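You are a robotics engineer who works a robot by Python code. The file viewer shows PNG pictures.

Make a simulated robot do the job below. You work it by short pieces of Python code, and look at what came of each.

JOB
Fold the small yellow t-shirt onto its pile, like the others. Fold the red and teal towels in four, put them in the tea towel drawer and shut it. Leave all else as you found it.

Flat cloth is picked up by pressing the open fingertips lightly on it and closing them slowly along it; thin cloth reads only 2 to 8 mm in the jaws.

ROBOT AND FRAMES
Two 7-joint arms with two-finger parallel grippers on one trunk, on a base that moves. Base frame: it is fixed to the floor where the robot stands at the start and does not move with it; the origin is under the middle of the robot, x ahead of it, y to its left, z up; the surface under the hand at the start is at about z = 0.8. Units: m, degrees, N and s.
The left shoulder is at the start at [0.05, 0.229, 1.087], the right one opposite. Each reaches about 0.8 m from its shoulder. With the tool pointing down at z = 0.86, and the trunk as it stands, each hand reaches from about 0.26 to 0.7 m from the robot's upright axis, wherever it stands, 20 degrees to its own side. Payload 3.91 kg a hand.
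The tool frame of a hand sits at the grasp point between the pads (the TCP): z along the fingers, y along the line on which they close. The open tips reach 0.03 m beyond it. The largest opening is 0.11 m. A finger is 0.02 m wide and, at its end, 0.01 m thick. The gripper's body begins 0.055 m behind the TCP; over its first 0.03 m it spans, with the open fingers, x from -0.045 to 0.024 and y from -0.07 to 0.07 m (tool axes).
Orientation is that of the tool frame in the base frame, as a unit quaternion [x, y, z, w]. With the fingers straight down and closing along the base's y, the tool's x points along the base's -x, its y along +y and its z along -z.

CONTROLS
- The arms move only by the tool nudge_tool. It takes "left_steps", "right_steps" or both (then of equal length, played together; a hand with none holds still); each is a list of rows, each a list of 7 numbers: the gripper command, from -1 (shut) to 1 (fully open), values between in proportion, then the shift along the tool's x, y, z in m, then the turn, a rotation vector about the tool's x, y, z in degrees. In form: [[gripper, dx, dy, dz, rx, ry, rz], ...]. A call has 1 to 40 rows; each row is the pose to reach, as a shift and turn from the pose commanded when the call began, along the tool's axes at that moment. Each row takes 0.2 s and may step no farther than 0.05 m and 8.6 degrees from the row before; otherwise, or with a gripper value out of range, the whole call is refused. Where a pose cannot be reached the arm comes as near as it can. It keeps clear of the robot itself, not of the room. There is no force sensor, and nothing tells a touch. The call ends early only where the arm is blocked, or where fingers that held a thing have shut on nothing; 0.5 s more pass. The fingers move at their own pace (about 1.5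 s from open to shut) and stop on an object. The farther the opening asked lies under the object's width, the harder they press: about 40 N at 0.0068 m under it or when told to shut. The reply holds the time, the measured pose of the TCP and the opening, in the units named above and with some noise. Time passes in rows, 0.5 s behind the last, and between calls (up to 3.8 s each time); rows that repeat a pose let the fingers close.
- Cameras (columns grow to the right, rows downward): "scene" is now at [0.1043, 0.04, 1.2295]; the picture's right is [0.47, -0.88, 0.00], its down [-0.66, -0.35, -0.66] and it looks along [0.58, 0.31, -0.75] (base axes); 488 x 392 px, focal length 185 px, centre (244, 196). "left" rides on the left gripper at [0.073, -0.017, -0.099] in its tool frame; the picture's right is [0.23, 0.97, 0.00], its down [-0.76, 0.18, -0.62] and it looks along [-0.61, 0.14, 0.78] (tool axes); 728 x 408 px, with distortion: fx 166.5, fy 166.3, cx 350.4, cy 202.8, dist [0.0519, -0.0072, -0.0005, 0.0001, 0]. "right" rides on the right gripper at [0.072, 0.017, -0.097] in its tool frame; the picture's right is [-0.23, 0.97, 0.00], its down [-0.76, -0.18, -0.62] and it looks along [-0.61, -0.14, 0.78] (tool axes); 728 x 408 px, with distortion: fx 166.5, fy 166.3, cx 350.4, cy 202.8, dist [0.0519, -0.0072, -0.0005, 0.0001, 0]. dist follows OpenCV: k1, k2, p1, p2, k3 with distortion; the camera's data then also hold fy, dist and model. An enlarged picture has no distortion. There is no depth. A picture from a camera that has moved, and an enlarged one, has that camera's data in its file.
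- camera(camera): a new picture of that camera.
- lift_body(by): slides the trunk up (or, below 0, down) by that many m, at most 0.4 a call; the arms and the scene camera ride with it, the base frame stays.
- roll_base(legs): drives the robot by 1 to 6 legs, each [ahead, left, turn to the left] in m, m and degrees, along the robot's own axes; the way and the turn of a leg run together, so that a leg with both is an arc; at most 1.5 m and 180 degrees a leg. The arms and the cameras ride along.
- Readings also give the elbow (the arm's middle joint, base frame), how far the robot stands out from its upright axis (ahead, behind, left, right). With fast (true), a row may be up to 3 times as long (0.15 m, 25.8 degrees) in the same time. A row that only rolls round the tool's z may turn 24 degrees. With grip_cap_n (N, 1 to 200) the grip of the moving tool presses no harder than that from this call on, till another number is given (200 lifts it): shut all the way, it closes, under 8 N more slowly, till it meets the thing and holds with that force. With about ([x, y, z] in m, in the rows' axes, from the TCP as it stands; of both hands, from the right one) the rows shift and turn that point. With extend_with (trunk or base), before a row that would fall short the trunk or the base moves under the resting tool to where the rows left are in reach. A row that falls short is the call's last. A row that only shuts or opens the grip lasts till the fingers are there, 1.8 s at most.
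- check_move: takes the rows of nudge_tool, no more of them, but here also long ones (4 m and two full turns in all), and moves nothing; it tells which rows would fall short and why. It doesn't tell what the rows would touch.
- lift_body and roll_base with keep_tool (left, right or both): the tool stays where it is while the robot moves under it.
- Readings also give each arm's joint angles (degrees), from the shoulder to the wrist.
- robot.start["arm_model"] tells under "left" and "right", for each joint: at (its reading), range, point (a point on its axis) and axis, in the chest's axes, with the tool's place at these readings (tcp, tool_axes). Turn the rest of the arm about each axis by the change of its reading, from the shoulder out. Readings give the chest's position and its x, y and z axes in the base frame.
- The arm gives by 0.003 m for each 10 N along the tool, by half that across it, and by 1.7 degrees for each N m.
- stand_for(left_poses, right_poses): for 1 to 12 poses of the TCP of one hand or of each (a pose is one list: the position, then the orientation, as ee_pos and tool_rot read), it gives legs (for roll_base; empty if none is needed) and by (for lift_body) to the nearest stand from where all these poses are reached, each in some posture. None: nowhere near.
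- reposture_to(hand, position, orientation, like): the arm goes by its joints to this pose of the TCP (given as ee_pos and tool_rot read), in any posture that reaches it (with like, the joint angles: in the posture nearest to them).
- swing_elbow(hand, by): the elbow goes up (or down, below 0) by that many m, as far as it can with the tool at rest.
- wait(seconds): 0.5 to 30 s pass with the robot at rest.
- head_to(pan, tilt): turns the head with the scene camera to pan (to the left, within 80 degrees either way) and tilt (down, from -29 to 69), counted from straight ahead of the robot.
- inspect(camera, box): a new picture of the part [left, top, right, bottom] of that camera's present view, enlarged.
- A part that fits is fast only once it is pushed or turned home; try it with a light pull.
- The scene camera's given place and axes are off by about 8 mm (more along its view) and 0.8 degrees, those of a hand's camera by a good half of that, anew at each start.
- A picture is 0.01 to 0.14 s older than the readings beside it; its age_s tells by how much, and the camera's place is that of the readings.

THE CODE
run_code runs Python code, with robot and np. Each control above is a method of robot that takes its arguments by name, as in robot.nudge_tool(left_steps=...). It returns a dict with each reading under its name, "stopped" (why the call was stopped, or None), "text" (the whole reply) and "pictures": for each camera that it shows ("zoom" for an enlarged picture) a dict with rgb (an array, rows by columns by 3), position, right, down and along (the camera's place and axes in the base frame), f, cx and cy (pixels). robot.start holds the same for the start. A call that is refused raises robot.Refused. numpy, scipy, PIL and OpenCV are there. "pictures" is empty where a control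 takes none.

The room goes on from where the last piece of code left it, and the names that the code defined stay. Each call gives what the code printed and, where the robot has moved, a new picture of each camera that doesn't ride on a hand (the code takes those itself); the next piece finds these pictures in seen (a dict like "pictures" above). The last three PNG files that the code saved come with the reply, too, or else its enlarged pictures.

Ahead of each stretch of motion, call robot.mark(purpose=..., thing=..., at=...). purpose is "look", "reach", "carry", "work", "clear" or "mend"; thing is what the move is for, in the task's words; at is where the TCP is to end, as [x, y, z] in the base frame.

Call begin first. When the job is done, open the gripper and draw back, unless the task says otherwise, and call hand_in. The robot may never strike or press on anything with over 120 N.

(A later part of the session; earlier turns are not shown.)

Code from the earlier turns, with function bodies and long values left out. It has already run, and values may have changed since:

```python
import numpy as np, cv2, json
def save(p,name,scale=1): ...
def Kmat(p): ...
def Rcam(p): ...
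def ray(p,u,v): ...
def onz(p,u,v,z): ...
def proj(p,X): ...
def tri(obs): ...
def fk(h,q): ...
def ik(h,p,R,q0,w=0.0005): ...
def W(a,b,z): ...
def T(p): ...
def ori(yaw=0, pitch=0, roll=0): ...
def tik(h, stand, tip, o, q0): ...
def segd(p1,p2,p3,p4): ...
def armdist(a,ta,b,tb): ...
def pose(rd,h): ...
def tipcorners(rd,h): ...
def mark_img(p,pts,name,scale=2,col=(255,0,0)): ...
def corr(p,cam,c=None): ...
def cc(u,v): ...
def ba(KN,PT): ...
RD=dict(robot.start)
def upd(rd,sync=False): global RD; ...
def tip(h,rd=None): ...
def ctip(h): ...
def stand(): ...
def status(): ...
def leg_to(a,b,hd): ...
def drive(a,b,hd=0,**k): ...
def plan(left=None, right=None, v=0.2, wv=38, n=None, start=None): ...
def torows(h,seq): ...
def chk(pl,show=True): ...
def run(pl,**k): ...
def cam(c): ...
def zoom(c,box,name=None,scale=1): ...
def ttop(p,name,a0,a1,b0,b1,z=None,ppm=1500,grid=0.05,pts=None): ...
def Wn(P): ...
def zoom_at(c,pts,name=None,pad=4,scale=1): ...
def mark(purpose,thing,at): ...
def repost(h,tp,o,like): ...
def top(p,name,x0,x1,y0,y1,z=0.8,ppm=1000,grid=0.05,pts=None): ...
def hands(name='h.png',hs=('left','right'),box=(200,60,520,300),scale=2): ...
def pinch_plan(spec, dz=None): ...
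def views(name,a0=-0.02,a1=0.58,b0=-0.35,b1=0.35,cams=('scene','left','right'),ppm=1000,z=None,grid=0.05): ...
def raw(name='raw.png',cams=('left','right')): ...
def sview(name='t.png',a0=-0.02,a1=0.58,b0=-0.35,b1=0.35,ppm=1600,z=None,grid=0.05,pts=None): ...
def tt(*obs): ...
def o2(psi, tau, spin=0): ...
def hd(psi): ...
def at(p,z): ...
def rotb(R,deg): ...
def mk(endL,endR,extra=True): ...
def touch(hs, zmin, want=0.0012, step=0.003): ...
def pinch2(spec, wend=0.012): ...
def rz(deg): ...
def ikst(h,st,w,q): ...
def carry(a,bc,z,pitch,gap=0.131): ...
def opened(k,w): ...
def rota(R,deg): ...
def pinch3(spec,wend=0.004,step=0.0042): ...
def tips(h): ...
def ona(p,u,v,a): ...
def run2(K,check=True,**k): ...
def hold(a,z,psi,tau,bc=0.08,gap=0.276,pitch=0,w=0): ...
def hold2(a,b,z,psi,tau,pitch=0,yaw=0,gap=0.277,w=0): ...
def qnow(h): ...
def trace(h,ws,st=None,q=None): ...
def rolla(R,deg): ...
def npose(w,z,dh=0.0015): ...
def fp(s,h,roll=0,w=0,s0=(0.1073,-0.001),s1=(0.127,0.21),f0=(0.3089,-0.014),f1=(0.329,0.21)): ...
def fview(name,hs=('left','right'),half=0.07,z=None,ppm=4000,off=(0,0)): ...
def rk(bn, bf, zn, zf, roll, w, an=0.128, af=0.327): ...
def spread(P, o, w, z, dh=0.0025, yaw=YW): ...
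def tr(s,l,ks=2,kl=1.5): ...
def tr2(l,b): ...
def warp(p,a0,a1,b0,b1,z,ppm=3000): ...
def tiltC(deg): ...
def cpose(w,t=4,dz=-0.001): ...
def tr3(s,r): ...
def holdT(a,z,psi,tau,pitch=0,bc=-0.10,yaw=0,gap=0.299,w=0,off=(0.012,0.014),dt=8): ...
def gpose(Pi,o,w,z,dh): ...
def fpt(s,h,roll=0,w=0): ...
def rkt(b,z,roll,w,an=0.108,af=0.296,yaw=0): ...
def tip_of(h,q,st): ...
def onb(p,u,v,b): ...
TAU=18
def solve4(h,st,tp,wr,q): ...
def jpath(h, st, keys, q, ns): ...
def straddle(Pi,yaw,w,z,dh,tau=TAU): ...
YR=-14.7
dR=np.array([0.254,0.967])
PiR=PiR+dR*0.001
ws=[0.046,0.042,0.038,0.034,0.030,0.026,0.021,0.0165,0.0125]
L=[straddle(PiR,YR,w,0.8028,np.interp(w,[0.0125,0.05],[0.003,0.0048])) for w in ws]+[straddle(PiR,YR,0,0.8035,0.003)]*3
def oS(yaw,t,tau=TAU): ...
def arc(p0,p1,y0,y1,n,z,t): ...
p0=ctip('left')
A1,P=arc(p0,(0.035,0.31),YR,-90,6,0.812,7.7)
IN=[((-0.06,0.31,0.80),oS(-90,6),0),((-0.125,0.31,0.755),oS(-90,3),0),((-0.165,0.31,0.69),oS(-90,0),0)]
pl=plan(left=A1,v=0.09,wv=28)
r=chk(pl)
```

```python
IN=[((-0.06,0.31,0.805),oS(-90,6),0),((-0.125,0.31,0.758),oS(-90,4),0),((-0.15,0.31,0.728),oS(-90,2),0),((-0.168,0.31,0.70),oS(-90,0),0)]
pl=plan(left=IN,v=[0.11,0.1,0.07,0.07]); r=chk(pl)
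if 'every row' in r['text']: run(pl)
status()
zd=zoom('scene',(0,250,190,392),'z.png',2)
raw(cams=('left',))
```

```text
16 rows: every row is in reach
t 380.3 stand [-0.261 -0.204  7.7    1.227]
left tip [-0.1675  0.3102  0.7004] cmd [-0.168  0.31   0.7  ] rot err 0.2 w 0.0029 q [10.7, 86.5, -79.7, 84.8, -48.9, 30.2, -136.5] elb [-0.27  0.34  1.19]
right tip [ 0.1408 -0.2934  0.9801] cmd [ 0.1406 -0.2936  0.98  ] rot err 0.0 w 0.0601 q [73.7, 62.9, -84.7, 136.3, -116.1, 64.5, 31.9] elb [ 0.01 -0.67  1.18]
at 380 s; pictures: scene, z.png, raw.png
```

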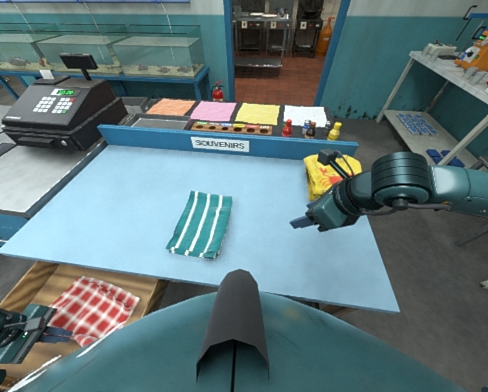

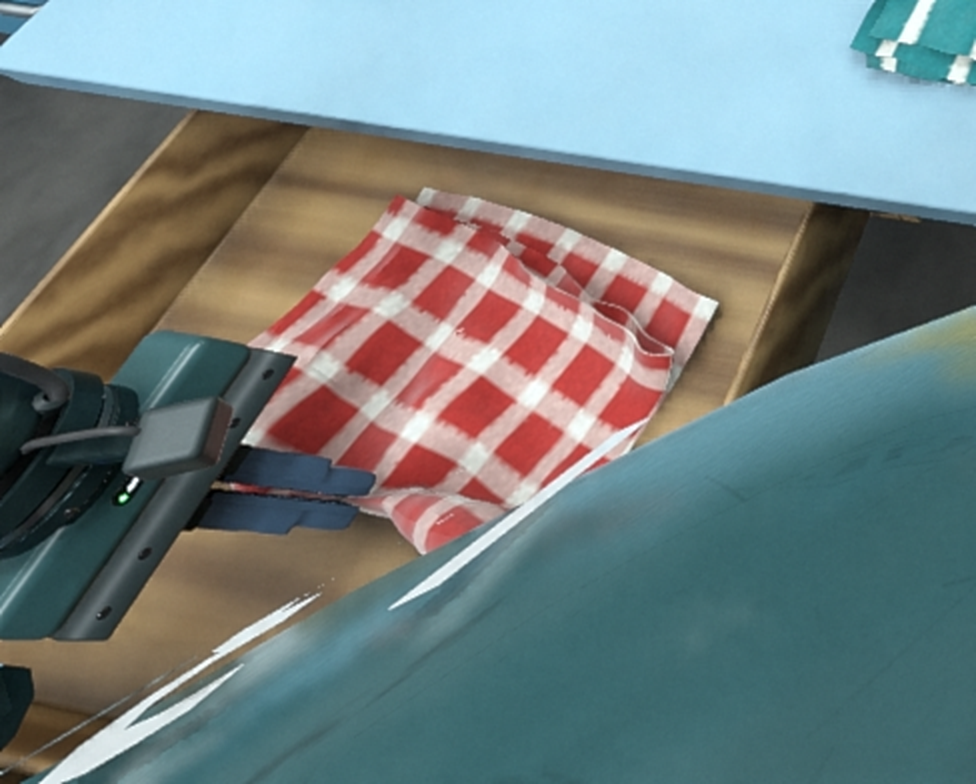

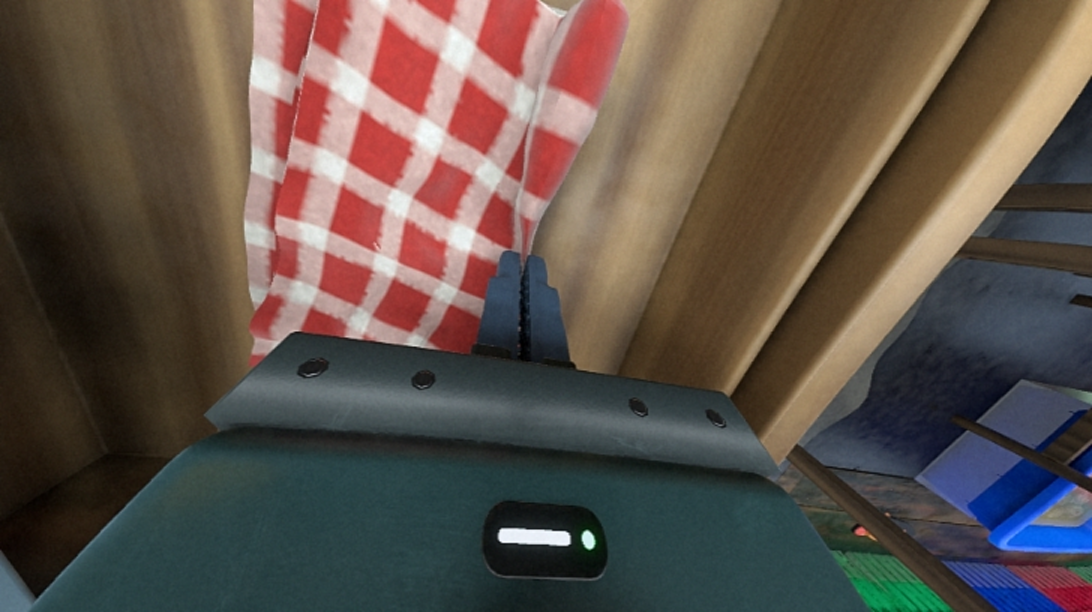

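```python
L=[((-0.175,0.31,0.686),oS(-90,0),0)]
run(plan(left=L,v=0.05))
mark('clear','red towel, let go in the drawer',(-0.17,0.30,0.80))
L=[((-0.187,0.31,0.687),oS(-90,-2),0.03),((-0.192,0.31,0.715),oS(-90,-2),0.036),((-0.165,0.30,0.80),oS(-86,0),0.048)]
pl=plan(left=L,n=[3,2,3]); r=chk(pl)
if 'every row' in r['text']: run(pl)
status()
pd=zoom_at('left',[(a,b,0.68) for a in(-0.25,0.03) for b in(0.12,0.46)],'zl.png',scale=1.5)
ttop(pd,'t.png',-0.28,0.05,0.08,0.52,z=0.68,ppm=2000)
zd=zoom('scene',(0,250,190,392),'z.png',2)
```

```text
8 rows: every row is in reach
t 383.2 stand [-0.261 -0.204  7.7    1.224]
left tip [-0.1649  0.3001  0.8003] cmd [-0.165  0.3    0.8  ] rot err 0.5 w 0.0479 q [13.9, 104.5, -78.9, 104.0, -51.0, 31.5, -126.2] elb [-0.29  0.33  1.28]
right tip [ 0.1408 -0.2933  0.9803] cmd [ 0.1406 -0.2936  0.98  ] rot err 0.2 w 0.0601 q [74.0, 62.9, -84.4, 136.4, -115.6, 64.8, 31.8] elb [ 0.01 -0.67  1.18]
at 383 s; pictures: scene, zl.png, t.png, z.png
```

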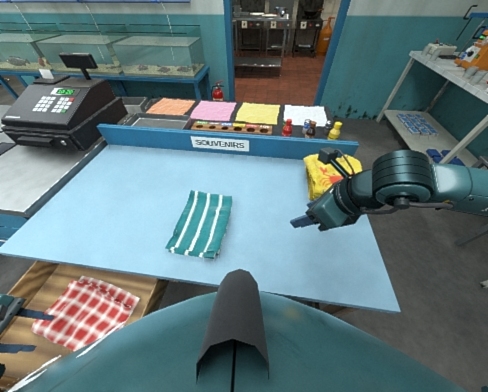

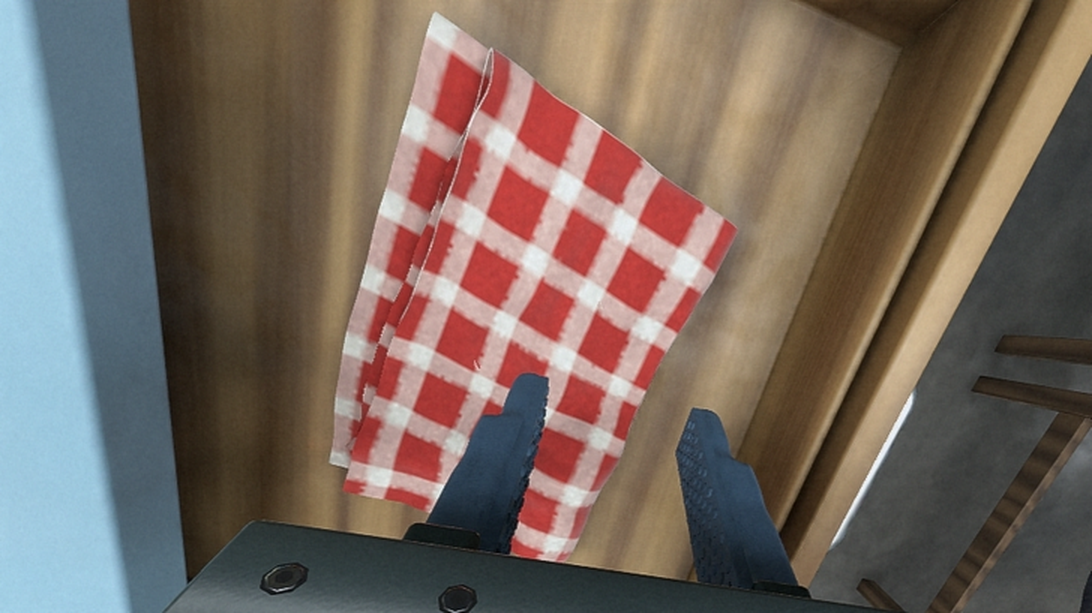

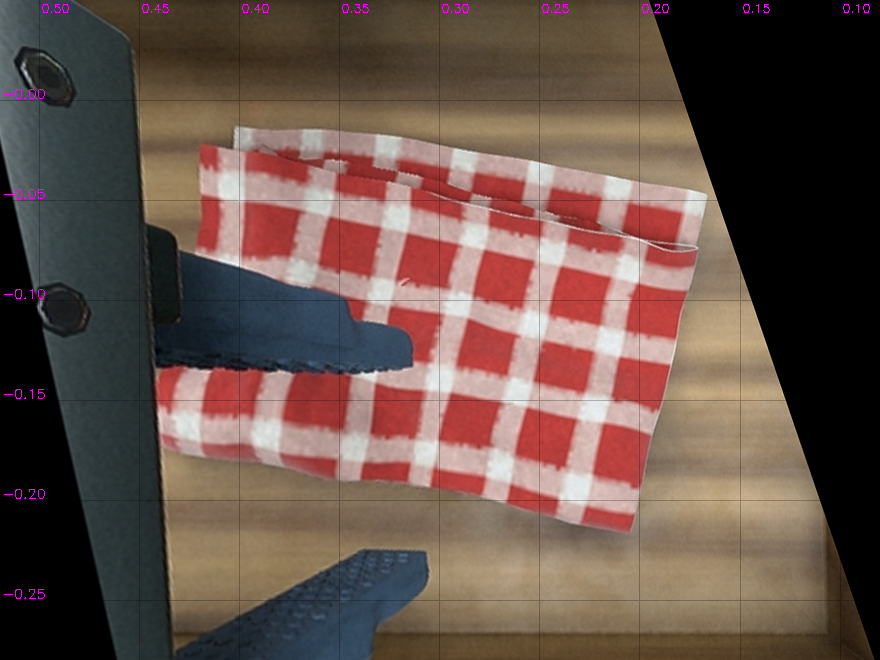

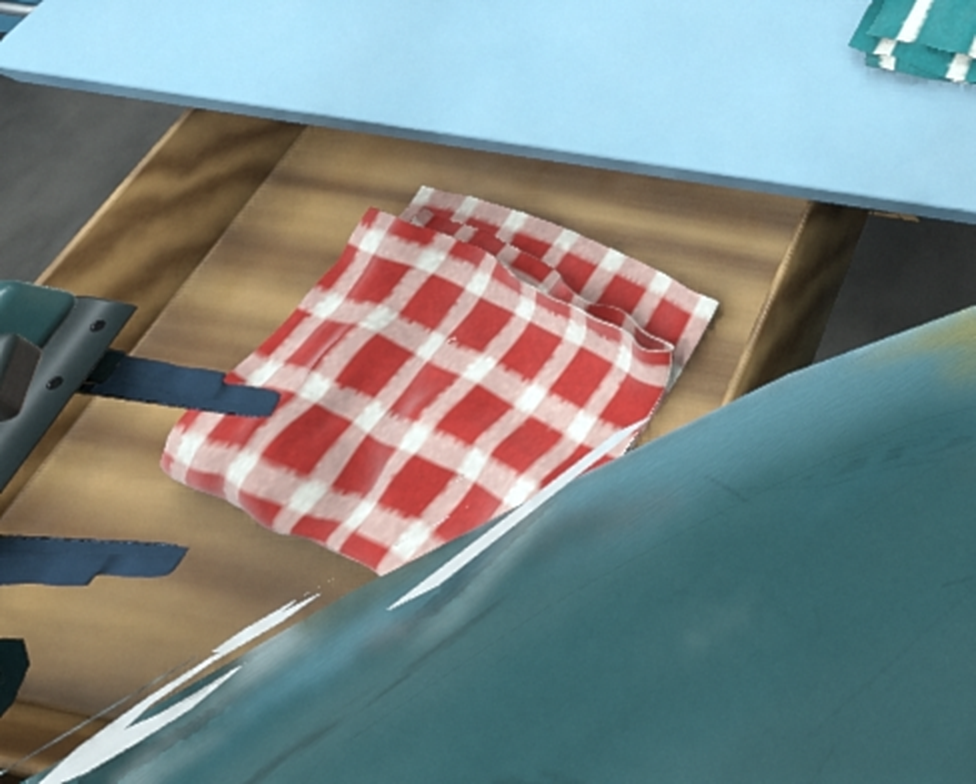

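```python
mark('reach','teal towel, to slide it to the drawer',(0.197,-0.003,0.805))
oP=lambda yaw:o2(yaw,8)
L=[((-0.09,0.25,0.87),o2(-75,18),0.06),((0.10,0.07,0.88),o2(-25,12),0.075),((0.197,-0.003,0.84),oP(0),0.075)]
SL=[((0.197,-0.003,0.8035),oP(0),0.075),((0.19,0.10,0.8035),oP(-30),0.075),((0.165,0.21,0.8035),oP(-68),0.075),((0.135,0.30,0.8035),oP(-96),0.075)]
r=chk(plan(left=L+SL,v=0.25))
pl=plan(left=L,v=[0.2,0.24,0.2]); r=chk(pl)
if 'every row' in r['text']: run(pl)
status()
fview('f.png',hs=('left',),half=0.14,ppm=2800,z=0.81)
```

```text
28 rows: every row is in reach
14 rows: every row is in reach
t 386.5 stand [-0.261 -0.204  7.7    1.226]
left tip [ 0.197  -0.003   0.8403] cmd [ 0.197 -0.003  0.84 ] rot err 0.4 w 0.0748 q [37.4, 25.2, -47.9, 95.3, -141.0, 96.9, 38.0] elb [-0.07  0.17  1.01]
right tip [ 0.1406 -0.2935  0.9802] cmd [ 0.1406 -0.2936  0.98  ] rot err 0.0 w 0.0601 q [73.8, 62.9, -84.6, 136.3, -116.0, 64.6, 31.9] elb [ 0.01 -0.67  1.18]
at 386 s; pictures: scene, f.png
```

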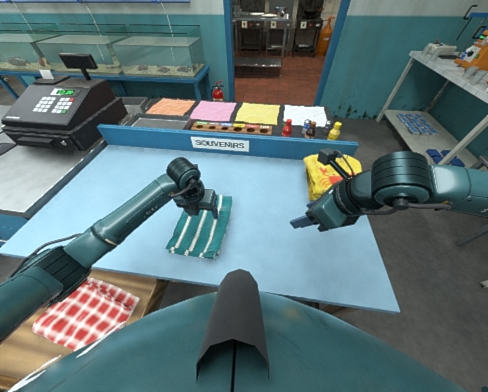

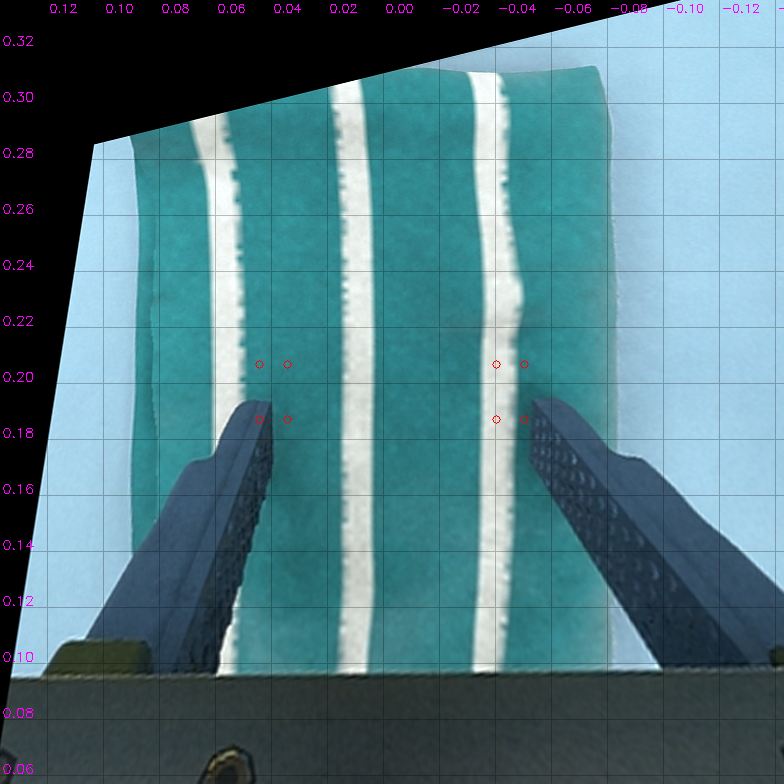

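```python
run(plan(left=[((0.197,0.0,0.812),oP(0),0.075),((0.197,0.0,0.8032),oP(0),0.075)],n=[2,2])); status()
mark('carry','teal towel, slide to the drawer',(0.135,0.30,0.805))
run(plan(left=[((0.195,0.05,0.8032),oP(-13),0.075)],v=0.07,wv=25)); status()
ps=sview('t.png',a0=-0.02,a1=0.42,b0=-0.15,b1=0.35,ppm=1700,z=0.808)
raw(cams=('left',))
```

```text
t 387.6 stand [-0.261 -0.204  7.7    1.226]
left tip [1.974e-01 2.000e-04 8.055e-01] cmd [0.197  0.     0.8032] rot err 0.2 w 0.075 q [35.3, 25.1, -49.5, 91.4, -142.9, 91.3, 36.6] elb [-0.08  0.17  1.  ]
right tip [ 0.1405 -0.2937  0.9802] cmd [ 0.1406 -0.2936  0.98  ] rot err 0.2 w 0.0601 q [73.8, 62.9, -84.6, 136.3, -116.0, 64.6, 31.9] elb [ 0.01 -0.67  1.18]
t 388.8 stand [-0.261 -0.204  7.7    1.226]
left tip [0.1957 0.0494 0.8055] cmd [0.195  0.05   0.8032] rot err 0.3 w 0.0748 q [35.5, 33.2, -48.7, 92.0, -135.8, 86.3, 19.6] elb [-0.1   0.21  1.02]
right tip [ 0.1405 -0.2937  0.9802] cmd [ 0.1406 -0.2936  0.98  ] rot err 0.2 w 0.0601 q [73.8, 62.9, -84.6, 136.3, -116.0, 64.6, 31.9] elb [ 0.01 -0.67  1.18]
at 389 s; pictures: scene, t.png, raw.png
```

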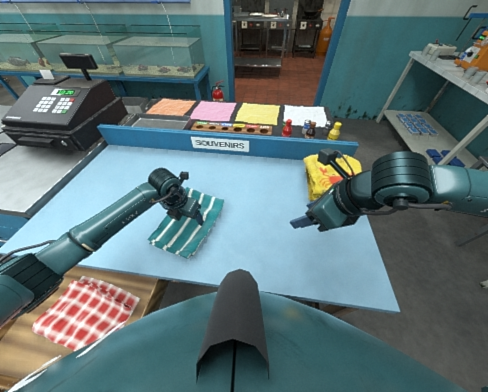

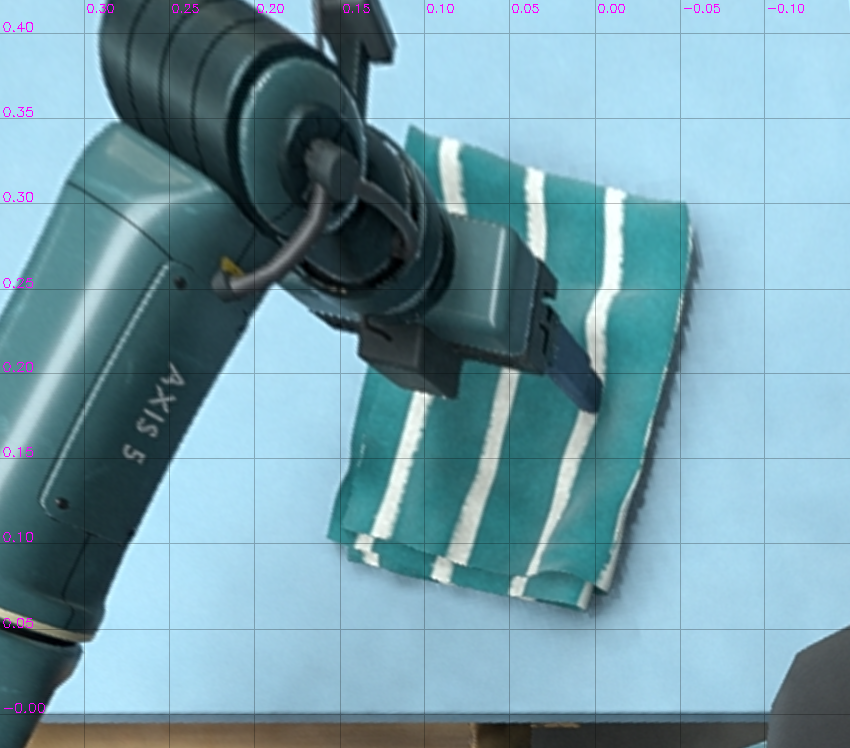

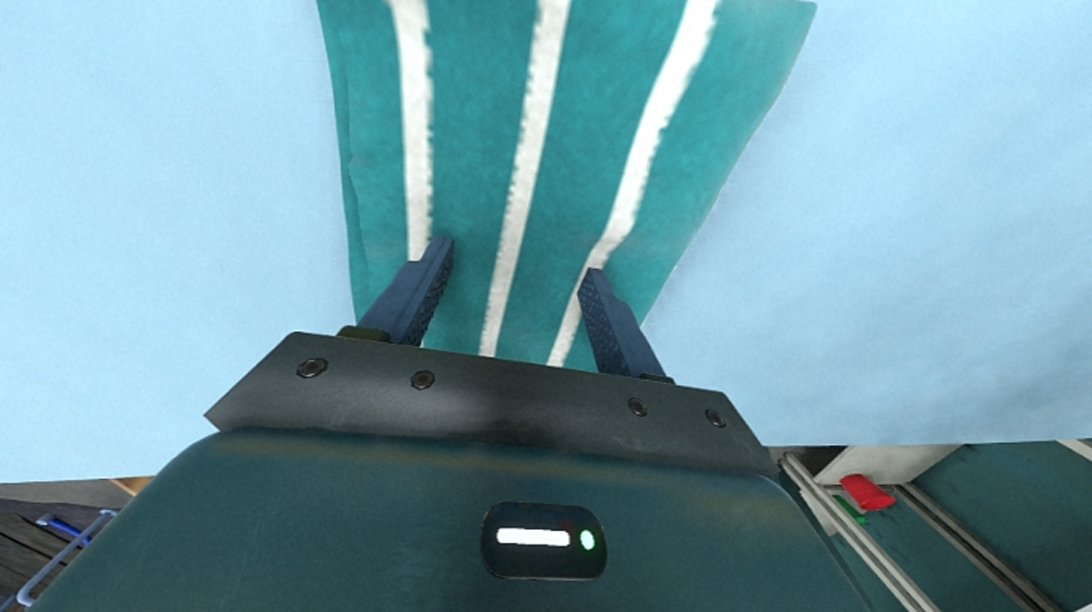

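```python
SL=[((0.186,0.14,0.8032),oP(-42),0.075),((0.165,0.23,0.8032),oP(-73),0.075),((0.135,0.30,0.8032),oP(-96),0.075)]
pl=plan(left=SL,v=0.1,wv=30); r=chk(pl)
if 'every row' in r['text']: run(pl)
status()
ps=sview('t.png',a0=-0.06,a1=0.28,b0=0.1,b1=0.52,ppm=2200,z=0.808)
fview('f.png',hs=('left',),half=0.13,ppm=2800,z=0.808,off=(0,-0.03))
```

```text
15 rows: every row is in reach
t 392.3 stand [-0.261 -0.204  7.7    1.226]
left tip [0.1359 0.2996 0.8057] cmd [0.135  0.3    0.8032] rot err 0.2 w 0.0748 q [39.7, 57.7, -49.6, 69.2, -103.1, 78.7, -100.8] elb [-0.15  0.3   1.1 ]
right tip [ 0.1406 -0.294   0.9803] cmd [ 0.1406 -0.2936  0.98  ] rot err 0.2 w 0.0601 q [73.8, 62.9, -84.6, 136.3, -116.0, 64.6, 31.9] elb [ 0.01 -0.67  1.18]
at 392 s; pictures: scene, t.png, f.png
```

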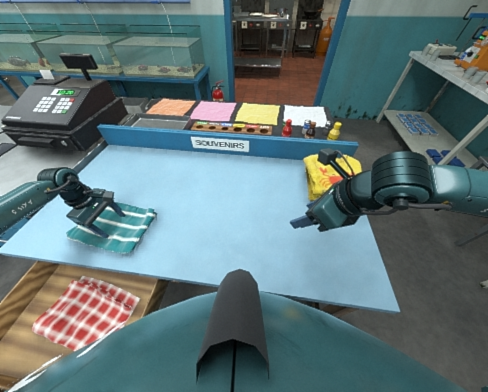

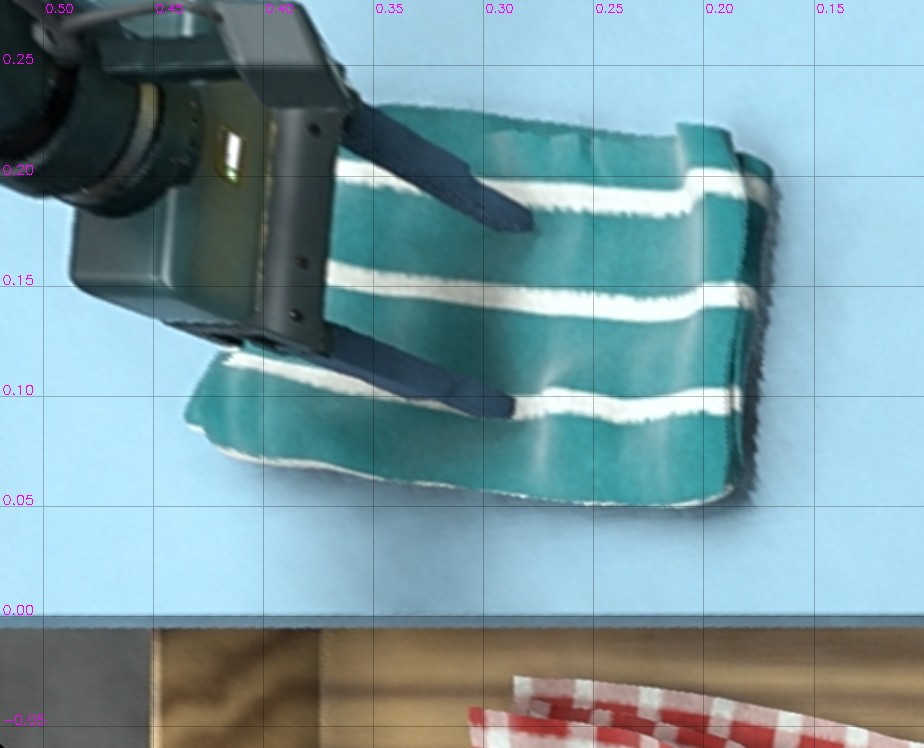

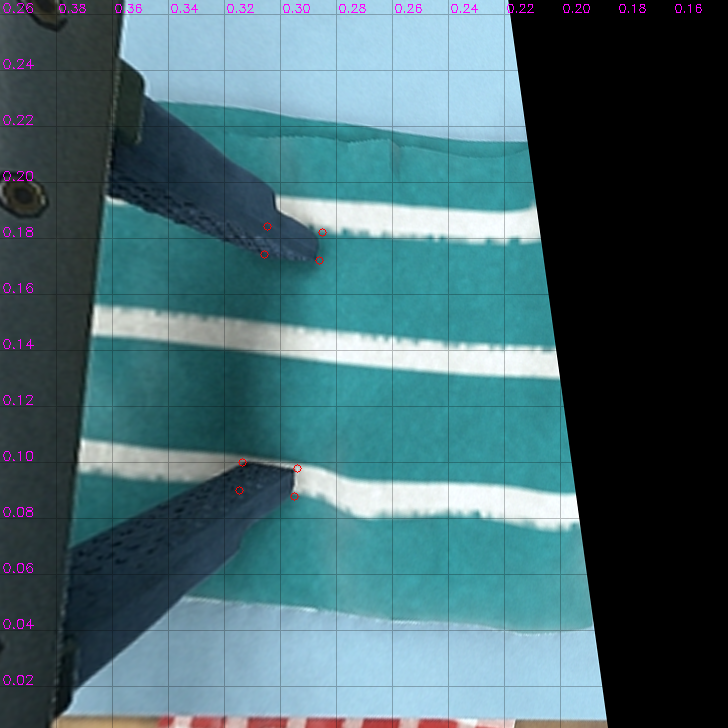

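```python
TT=13; YTe=-96; dT=np.array([np.sin(np.radians(96)),np.cos(np.radians(96))]); PiT=np.array([0.054,0.298])+dT*0.044
WT=0.057
hop=[((0.133,0.30,0.828),oP(-96),0.07),(straddle(PiT,YTe,WT,0.835,0.0048,TT)[0]+np.array([0.012,0,0]),straddle(PiT,YTe,WT,0.835,0.0048,TT)[1],WT),straddle(PiT,YTe,WT,0.815,0.0048,TT),straddle(PiT,YTe,WT,0.802,0.0048,TT)]
INT=[((0.03,0.30,0.812),oS(-96,7,TT),0),((-0.06,0.30,0.806),oS(-96,6,TT),0),((-0.12,0.30,0.765),oS(-95,4,TT),0),((-0.145,0.30,0.738),oS(-95,2,TT),0),((-0.165,0.30,0.712),oS(-95,0,TT),0),((-0.172,0.30,0.697),oS(-95,0,TT),0)]
for q,e in trace('left',hop+INT,q=RD['left_joint angles']): print(q,round(e,4))
r=chk(plan(left=hop+INT,v=0.1))
```

```text
[  41.   60.  -49.   72. -103.   81.  -99.] 0.0
[  31.   72.  -48.   84.  -90.   71. -101.] 0.0
[  28.   73.  -48.   84.  -90.   68. -102.] 0.0
[  28.   71.  -49.   82.  -90.   67. -103.] 0.0
[  20.   82.  -50.   91.  -83.   56. -105.] 0.0
[  12.   96.  -60.  102.  -72.   39. -111.] 0.0
[   7.   96.  -68.  101.  -69.   29. -117.] 0.0
[   5.   93.  -70.   98.  -70.   27. -118.] 0.0
[   4.   89.  -71.   94.  -71.   27. -118.] 0.0
[   3.   87.  -72.   92.  -70.   25. -120.] 0.0
25 rows: every row is in reach
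at 392 s; pictures: scene
```

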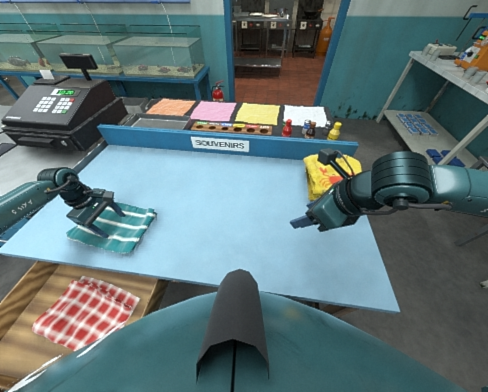

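```python
mark('reach','teal towel, its folded edge',(0.075,0.295,0.803))
run(plan(left=hop,n=[2,2,2,2])); status()
fview('f.png',hs=('left',),half=0.08,ppm=4000,z=0.806)
ws=list(np.linspace(0.053,0.0125,10))
L=[straddle(PiT,YTe,w,0.802,np.interp(w,[0.0125,0.05],[0.003,0.0048]),TT) for w in ws]+[straddle(PiT,YTe,0,0.803,0.003,TT)]*3
run(plan(left=L,n=[1]*13)); status()
hands('h.png',hs=('left',),box=(230,20,470,220))
zs=zoom_at('scene',[(a,b,0.81) for a in(0.0,0.25) for b in(0.15,0.45)],'z.png',scale=2)
```

```text
t 394.1 stand [-0.261 -0.204  7.7    1.226]
left tip [0.0697 0.2963 0.8059] cmd [0.0694 0.2964 0.802 ] rot err 0.2 w 0.0567 q [25.3, 71.5, -46.2, 82.9, -90.6, 67.4, -102.7] elb [-0.22  0.32  1.13]
right tip [ 0.1403 -0.2942  0.9806] cmd [ 0.1406 -0.2936  0.98  ] rot err 0.2 w 0.0601 q [73.8, 62.9, -84.6, 136.3, -116.0, 64.6, 31.9] elb [ 0.01 -0.67  1.18]
t 396.8 stand [-0.261 -0.204  7.7    1.226]
left tip [0.0951 0.2938 0.8049] cmd [0.0943 0.2938 0.803 ] rot err 0.4 w 0.0113 q [26.5, 69.2, -45.5, 81.0, -91.5, 65.3, -104.0] elb [-0.21  0.32  1.12]
right tip [ 0.1405 -0.2939  0.9805] cmd [ 0.1406 -0.2936  0.98  ] rot err 0.2 w 0.0601 q [73.8, 62.9, -84.6, 136.3, -116.0, 64.6, 31.9] elb [ 0.01 -0.67  1.18]
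at 397 s; pictures: scene, f.png, h.png, z.png
```

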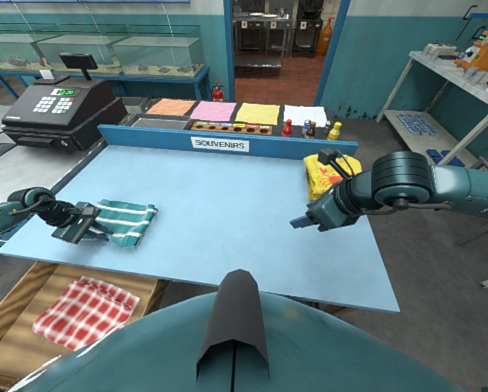

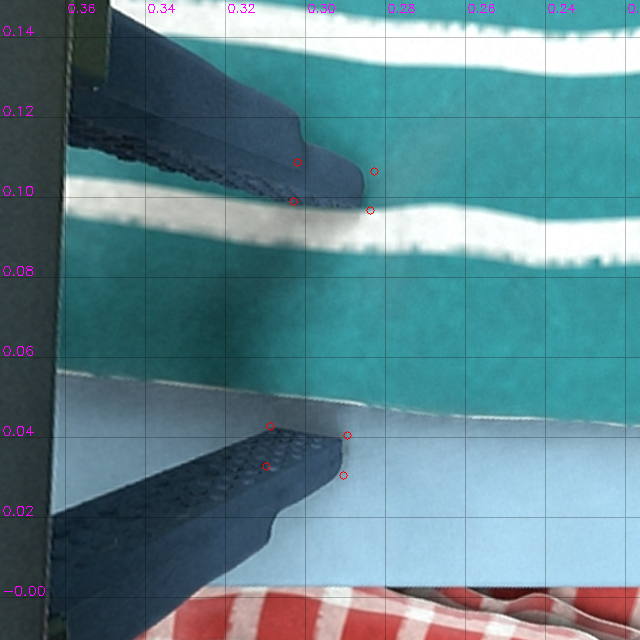

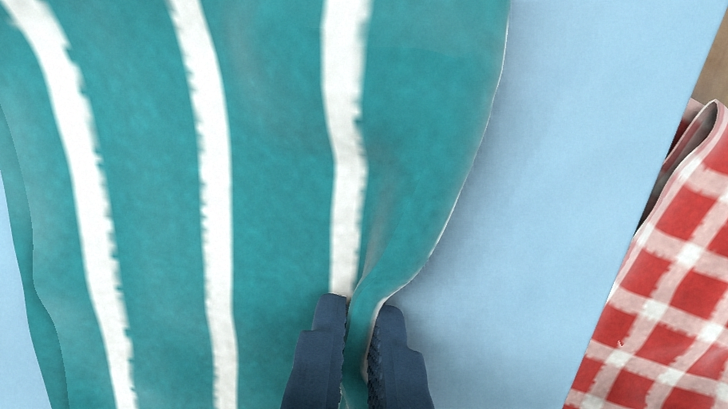

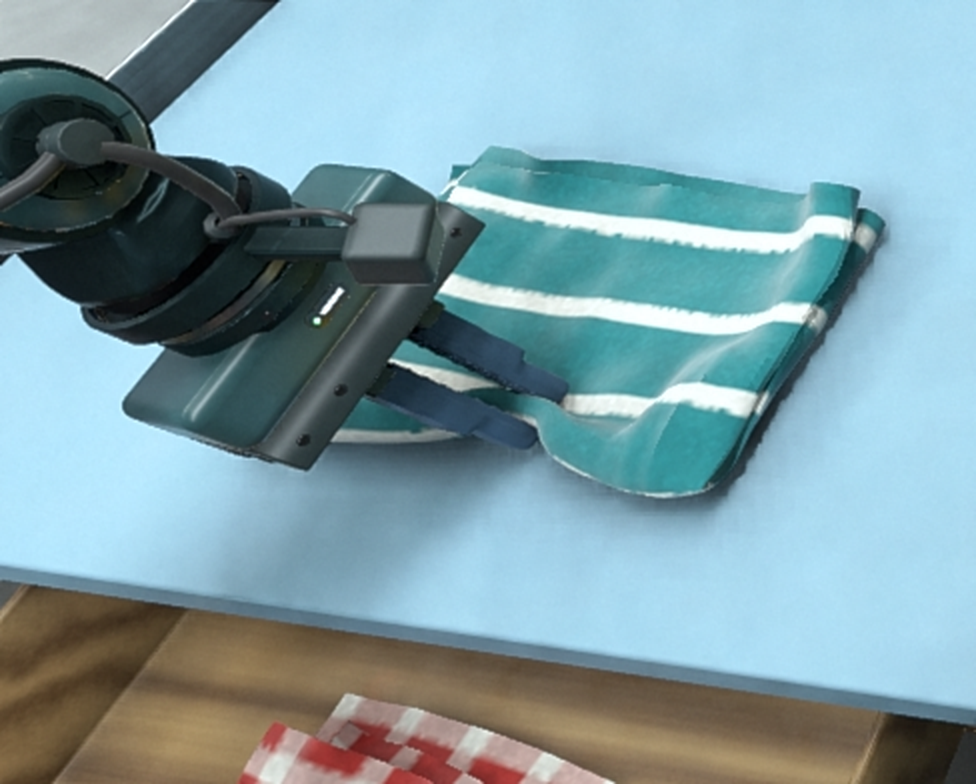

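```python
mark('carry','teal towel, into the tea towel drawer',(-0.155,0.30,0.70))
INT=[((0.06,0.296,0.813),oS(-96,7,TT),0),((-0.055,0.30,0.808),oS(-96,6,TT),0),((-0.11,0.30,0.772),oS(-96,4,TT),0),((-0.135,0.30,0.742),oS(-96,3,TT),0),((-0.152,0.30,0.716),oS(-96,2,TT),0)]
pl=plan(left=INT,v=[0.08,0.12,0.1,0.07,0.06]); r=chk(pl)
if 'every row' in r['text']: run(pl)
status()
zd=zoom('scene',(0,250,190,392),'z.png',2)
raw(cams=('left',))
```

```text
18 rows: every row is in reach
t 400.8 stand [-0.261 -0.204  7.7    1.226]
left tip [-0.1519  0.3005  0.7167] cmd [-0.152  0.3    0.716] rot err 0.1 w 0.0109 q [-1.6, 89.9, -65.1, 94.2, -68.2, 25.7, -122.1] elb [-0.27  0.34  1.21]
right tip [ 0.1407 -0.2935  0.9802] cmd [ 0.1406 -0.2936  0.98  ] rot err 0.0 w 0.0601 q [73.8, 62.9, -84.6, 136.3, -116.0, 64.6, 31.9] elb [ 0.01 -0.67  1.18]
at 401 s; pictures: scene, z.png, raw.png
```

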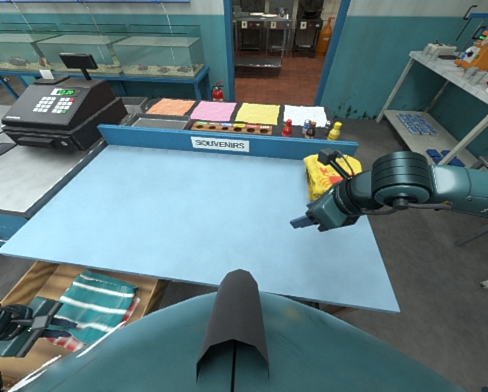

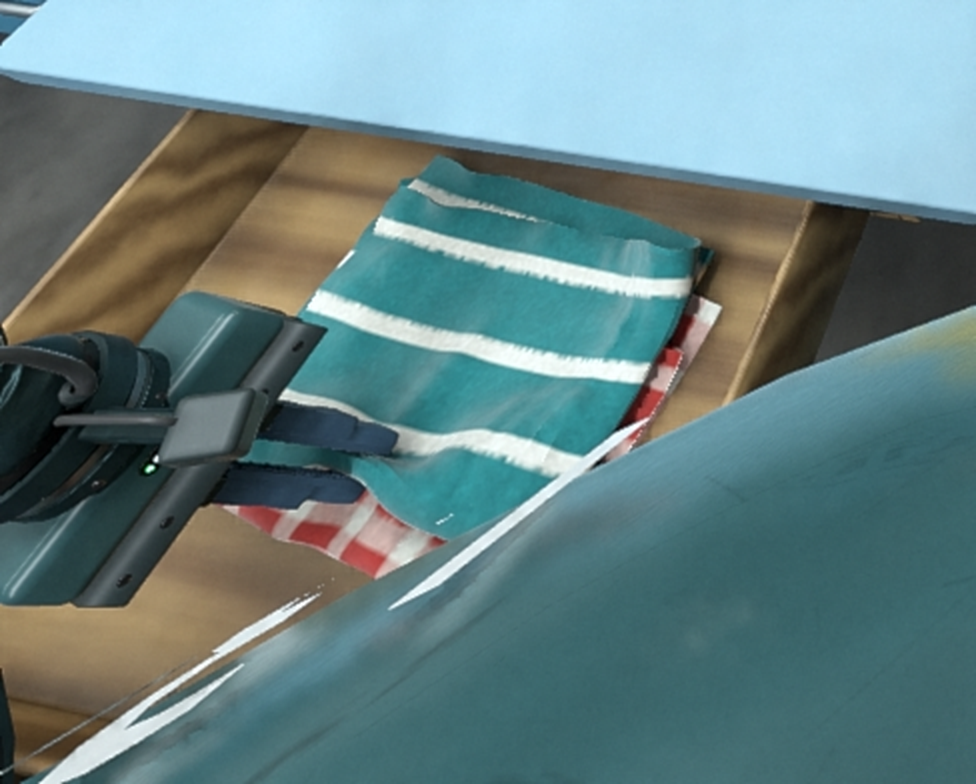

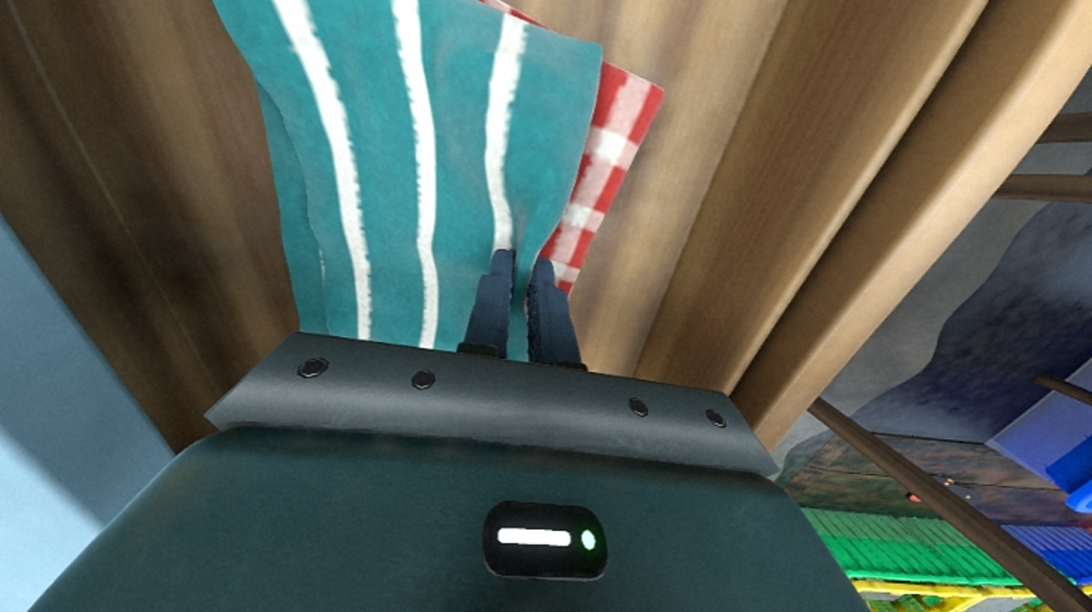

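```python
run(plan(left=[((-0.166,0.30,0.701),oS(-96,1,TT),0)],v=0.05))
mark('clear','teal towel, let go in the drawer',(-0.2,0.305,0.81))
L=[((-0.182,0.302,0.702),oS(-96,0,TT),0.044),((-0.188,0.302,0.73),oS(-95,0,TT),0.046),((-0.19,0.305,0.815),oS(-92,2,TT),0.04)]
pl=plan(left=L,n=[3,2,3]); r=chk(pl)
if 'every row' in r['text']: run(pl)
status()
pd=zoom_at('left',[(a,b,0.69) for a in(-0.25,0.03) for b in(0.12,0.46)],'zl.png',scale=1.5)
ttop(pd,'t.png',-0.28,0.05,0.08,0.52,z=0.69,ppm=2000)
zd=zoom('scene',(0,250,190,392),'z.png',2)
```

```text
8 rows: every row is in reach
t 404.1 stand [-0.261 -0.204  7.7    1.226]
left tip [-0.1905  0.305   0.815 ] cmd [-0.19   0.305  0.815] rot err 0.1 w 0.0395 q [2.9, 110.6, -75.7, 109.9, -45.5, 21.2, -137.7] elb [-0.28  0.32  1.32]
right tip [ 0.1408 -0.2932  0.98  ] cmd [ 0.1406 -0.2936  0.98  ] rot err 0.0 w 0.0601 q [73.8, 62.9, -84.6, 136.3, -116.0, 64.6, 31.9] elb [ 0.01 -0.67  1.18]
at 404 s; pictures: scene, zl.png, t.png, z.png
```

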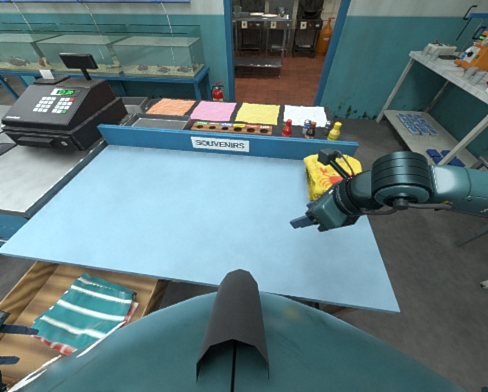

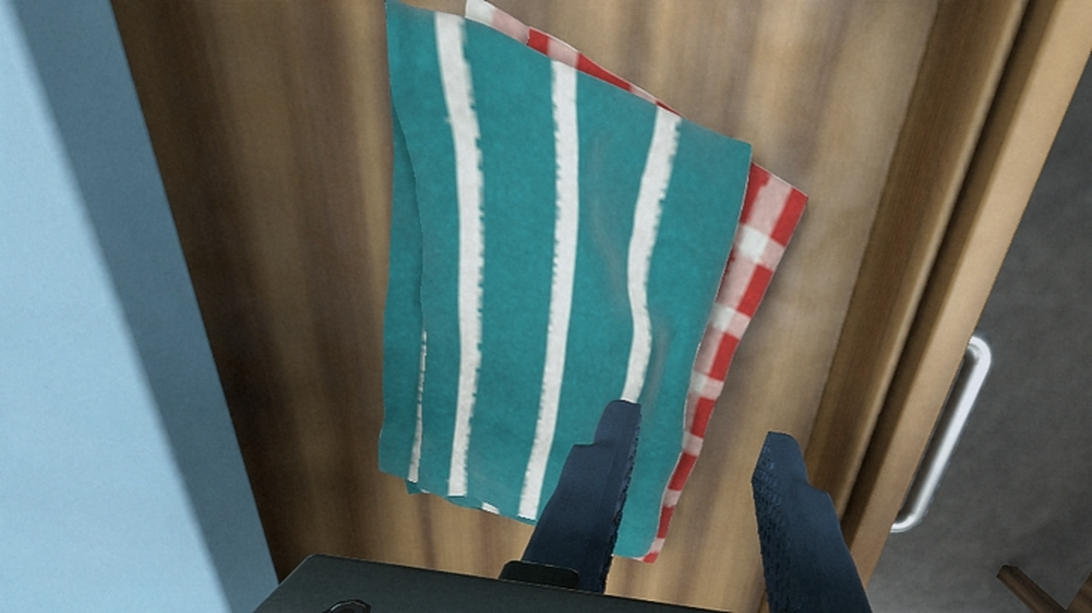

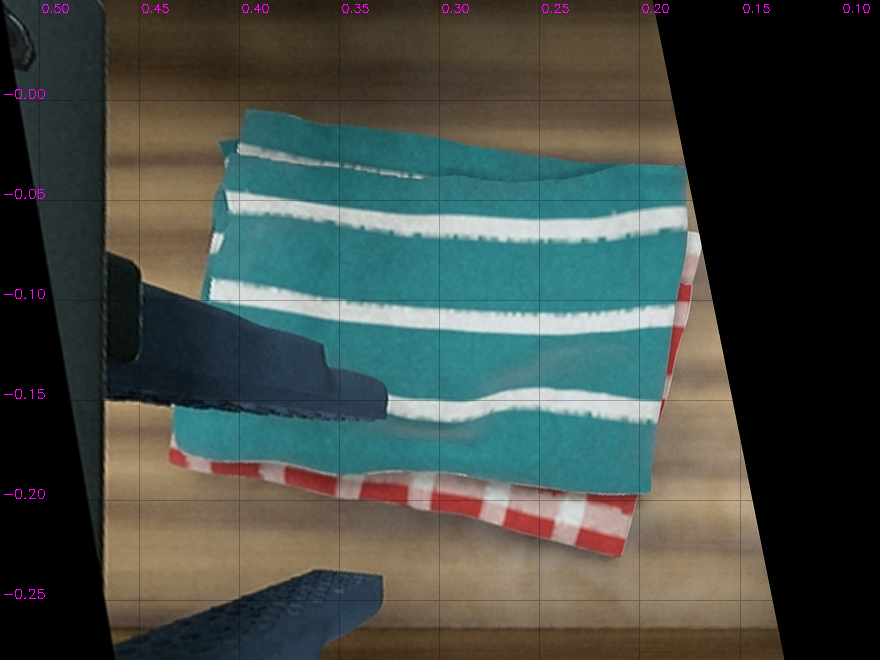

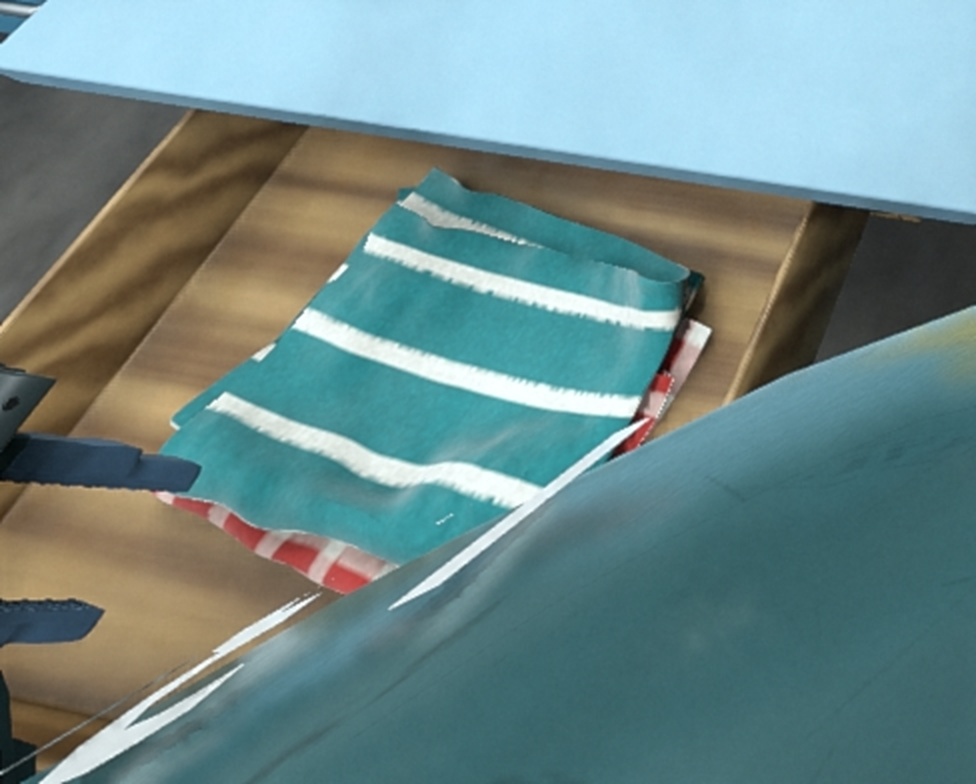

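```python
for n,l,s in[('teal far-left',(381,470),(436,171)),('stripe2 left',(528,517),(297,318)),('stripe1 right',(449,16),(678,320)),('stripe2 right',(564,66),(637,406)),('red corner',(470,3),(711,327))]:
    print(n,tt((pd,l[0]/1.5,l[1]/1.5),(zd,s[0]/2,s[1]/2)))
st=stand(); q0=np.array(RD['left_joint angles'])
oQ=rotb(o2(-90,0),42)
PUSH=[((-0.32,0.313,0.738),oQ,0),((-0.15,0.313,0.738),oQ,0),((0.0,0.313,0.738),oQ,0)]
for mid in [((-0.30,0.31,0.82),rotb(o2(-88,0),25),0.015),((-0.30,0.31,0.82),rotb(o2(-80,-6),25),0.015),((-0.30,0.31,0.82),rotb(o2(-90,10),25),0.015)]:
    A=[mid,((-0.335,0.313,0.775),oQ,0),PUSH[0]]
    r=chk(plan(left=A+PUSH[1:],v=[0.2,0.15,0.12,0.15,0.15]))
tgt=((-0.335,0.313,0.80),oQ,0.04)
qh,e=ikst('left',st,tgt,np.array([-10,85,-110,85,-85,-70,-95.])); print(qh.round(),e)
for s in np.linspace(0,1,7):
    t,Q=tip_of('left',q0+(qh-q0)*s,st); print('   ',round(s,2),t.round(3),Q[:,2].round(2))
```

```text
teal far-left (array([0.0098, 0.4086, 0.6663]), [0.0001, 0.0001])
stripe2 left (array([-0.088 ,  0.4262,  0.6721]), [0.0024, 0.0024])
stripe1 right (array([-0.0578,  0.1776,  0.6904]), [0.0016, 0.0016])
stripe2 right (array([-0.1034,  0.1822,  0.6829]), [0.0026, 0.0026])
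red corner (array([-0.0573,  0.1653,  0.6712]), [0.0026, 0.0026])
20 rows: left hand would fall short: row 5, 6, 7, 8, 9, 10, 11, 12, 13, 14, 15, 16, 17, 18, 19, 20 (row 5: joint 2, 7 at its end (1 is at the shoulder); short by 0.018 m and 5.0 degrees; another posture of the arm reaches the last pose; with extend_with the robot looks for a place from which the rows are in reach)
21 rows: left hand would fall short: row 6, 7, 8, 9, 10, 11, 12, 13, 14, 15, 16, 17, 18, 19, 20, 21 (row 6: joint 2, 7 at its end (1 is at the shoulder); short by 0.013 m and 4.0 degrees; another posture of the arm reaches the last pose; with extend_with the robot looks for a place from which the rows are in reach)
20 rows: left hand would fall short: row 5, 6, 7, 8, 9, 10, 11, 12, 13, 14, 15, 16, 17, 18, 19, 20 (row 5: joint 2, 7 at its end (1 is at the shoulder); short by 0.018 m and 6.0 degrees; another posture of the arm reaches the last pose; with extend_with the robot looks for a place from which the rows are in reach)
[ -15.   88. -113.   92.  -94.  -80.  -98.] 3.205520465977093e-07
    0.0 [-0.194  0.306  0.815] [ 0.03 -0.23 -0.97]
    0.17 [-0.226  0.347  0.78 ] [ 0.08 -0.04 -1.  ]
    0.33 [-0.255  0.374  0.76 ] [ 0.15  0.11 -0.98]
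    0.5 [-0.279  0.384  0.753] [ 0.27  0.19 -0.94]
    0.67 [-0.298  0.376  0.757] [ 0.4   0.2  -0.89]
    0.83 [-0.316  0.35   0.772] [ 0.54  0.12 -0.83]
    1.0 [-0.335  0.313  0.8  ] [ 0.67  0.   -0.74]
at 404 s; pictures: scene
```

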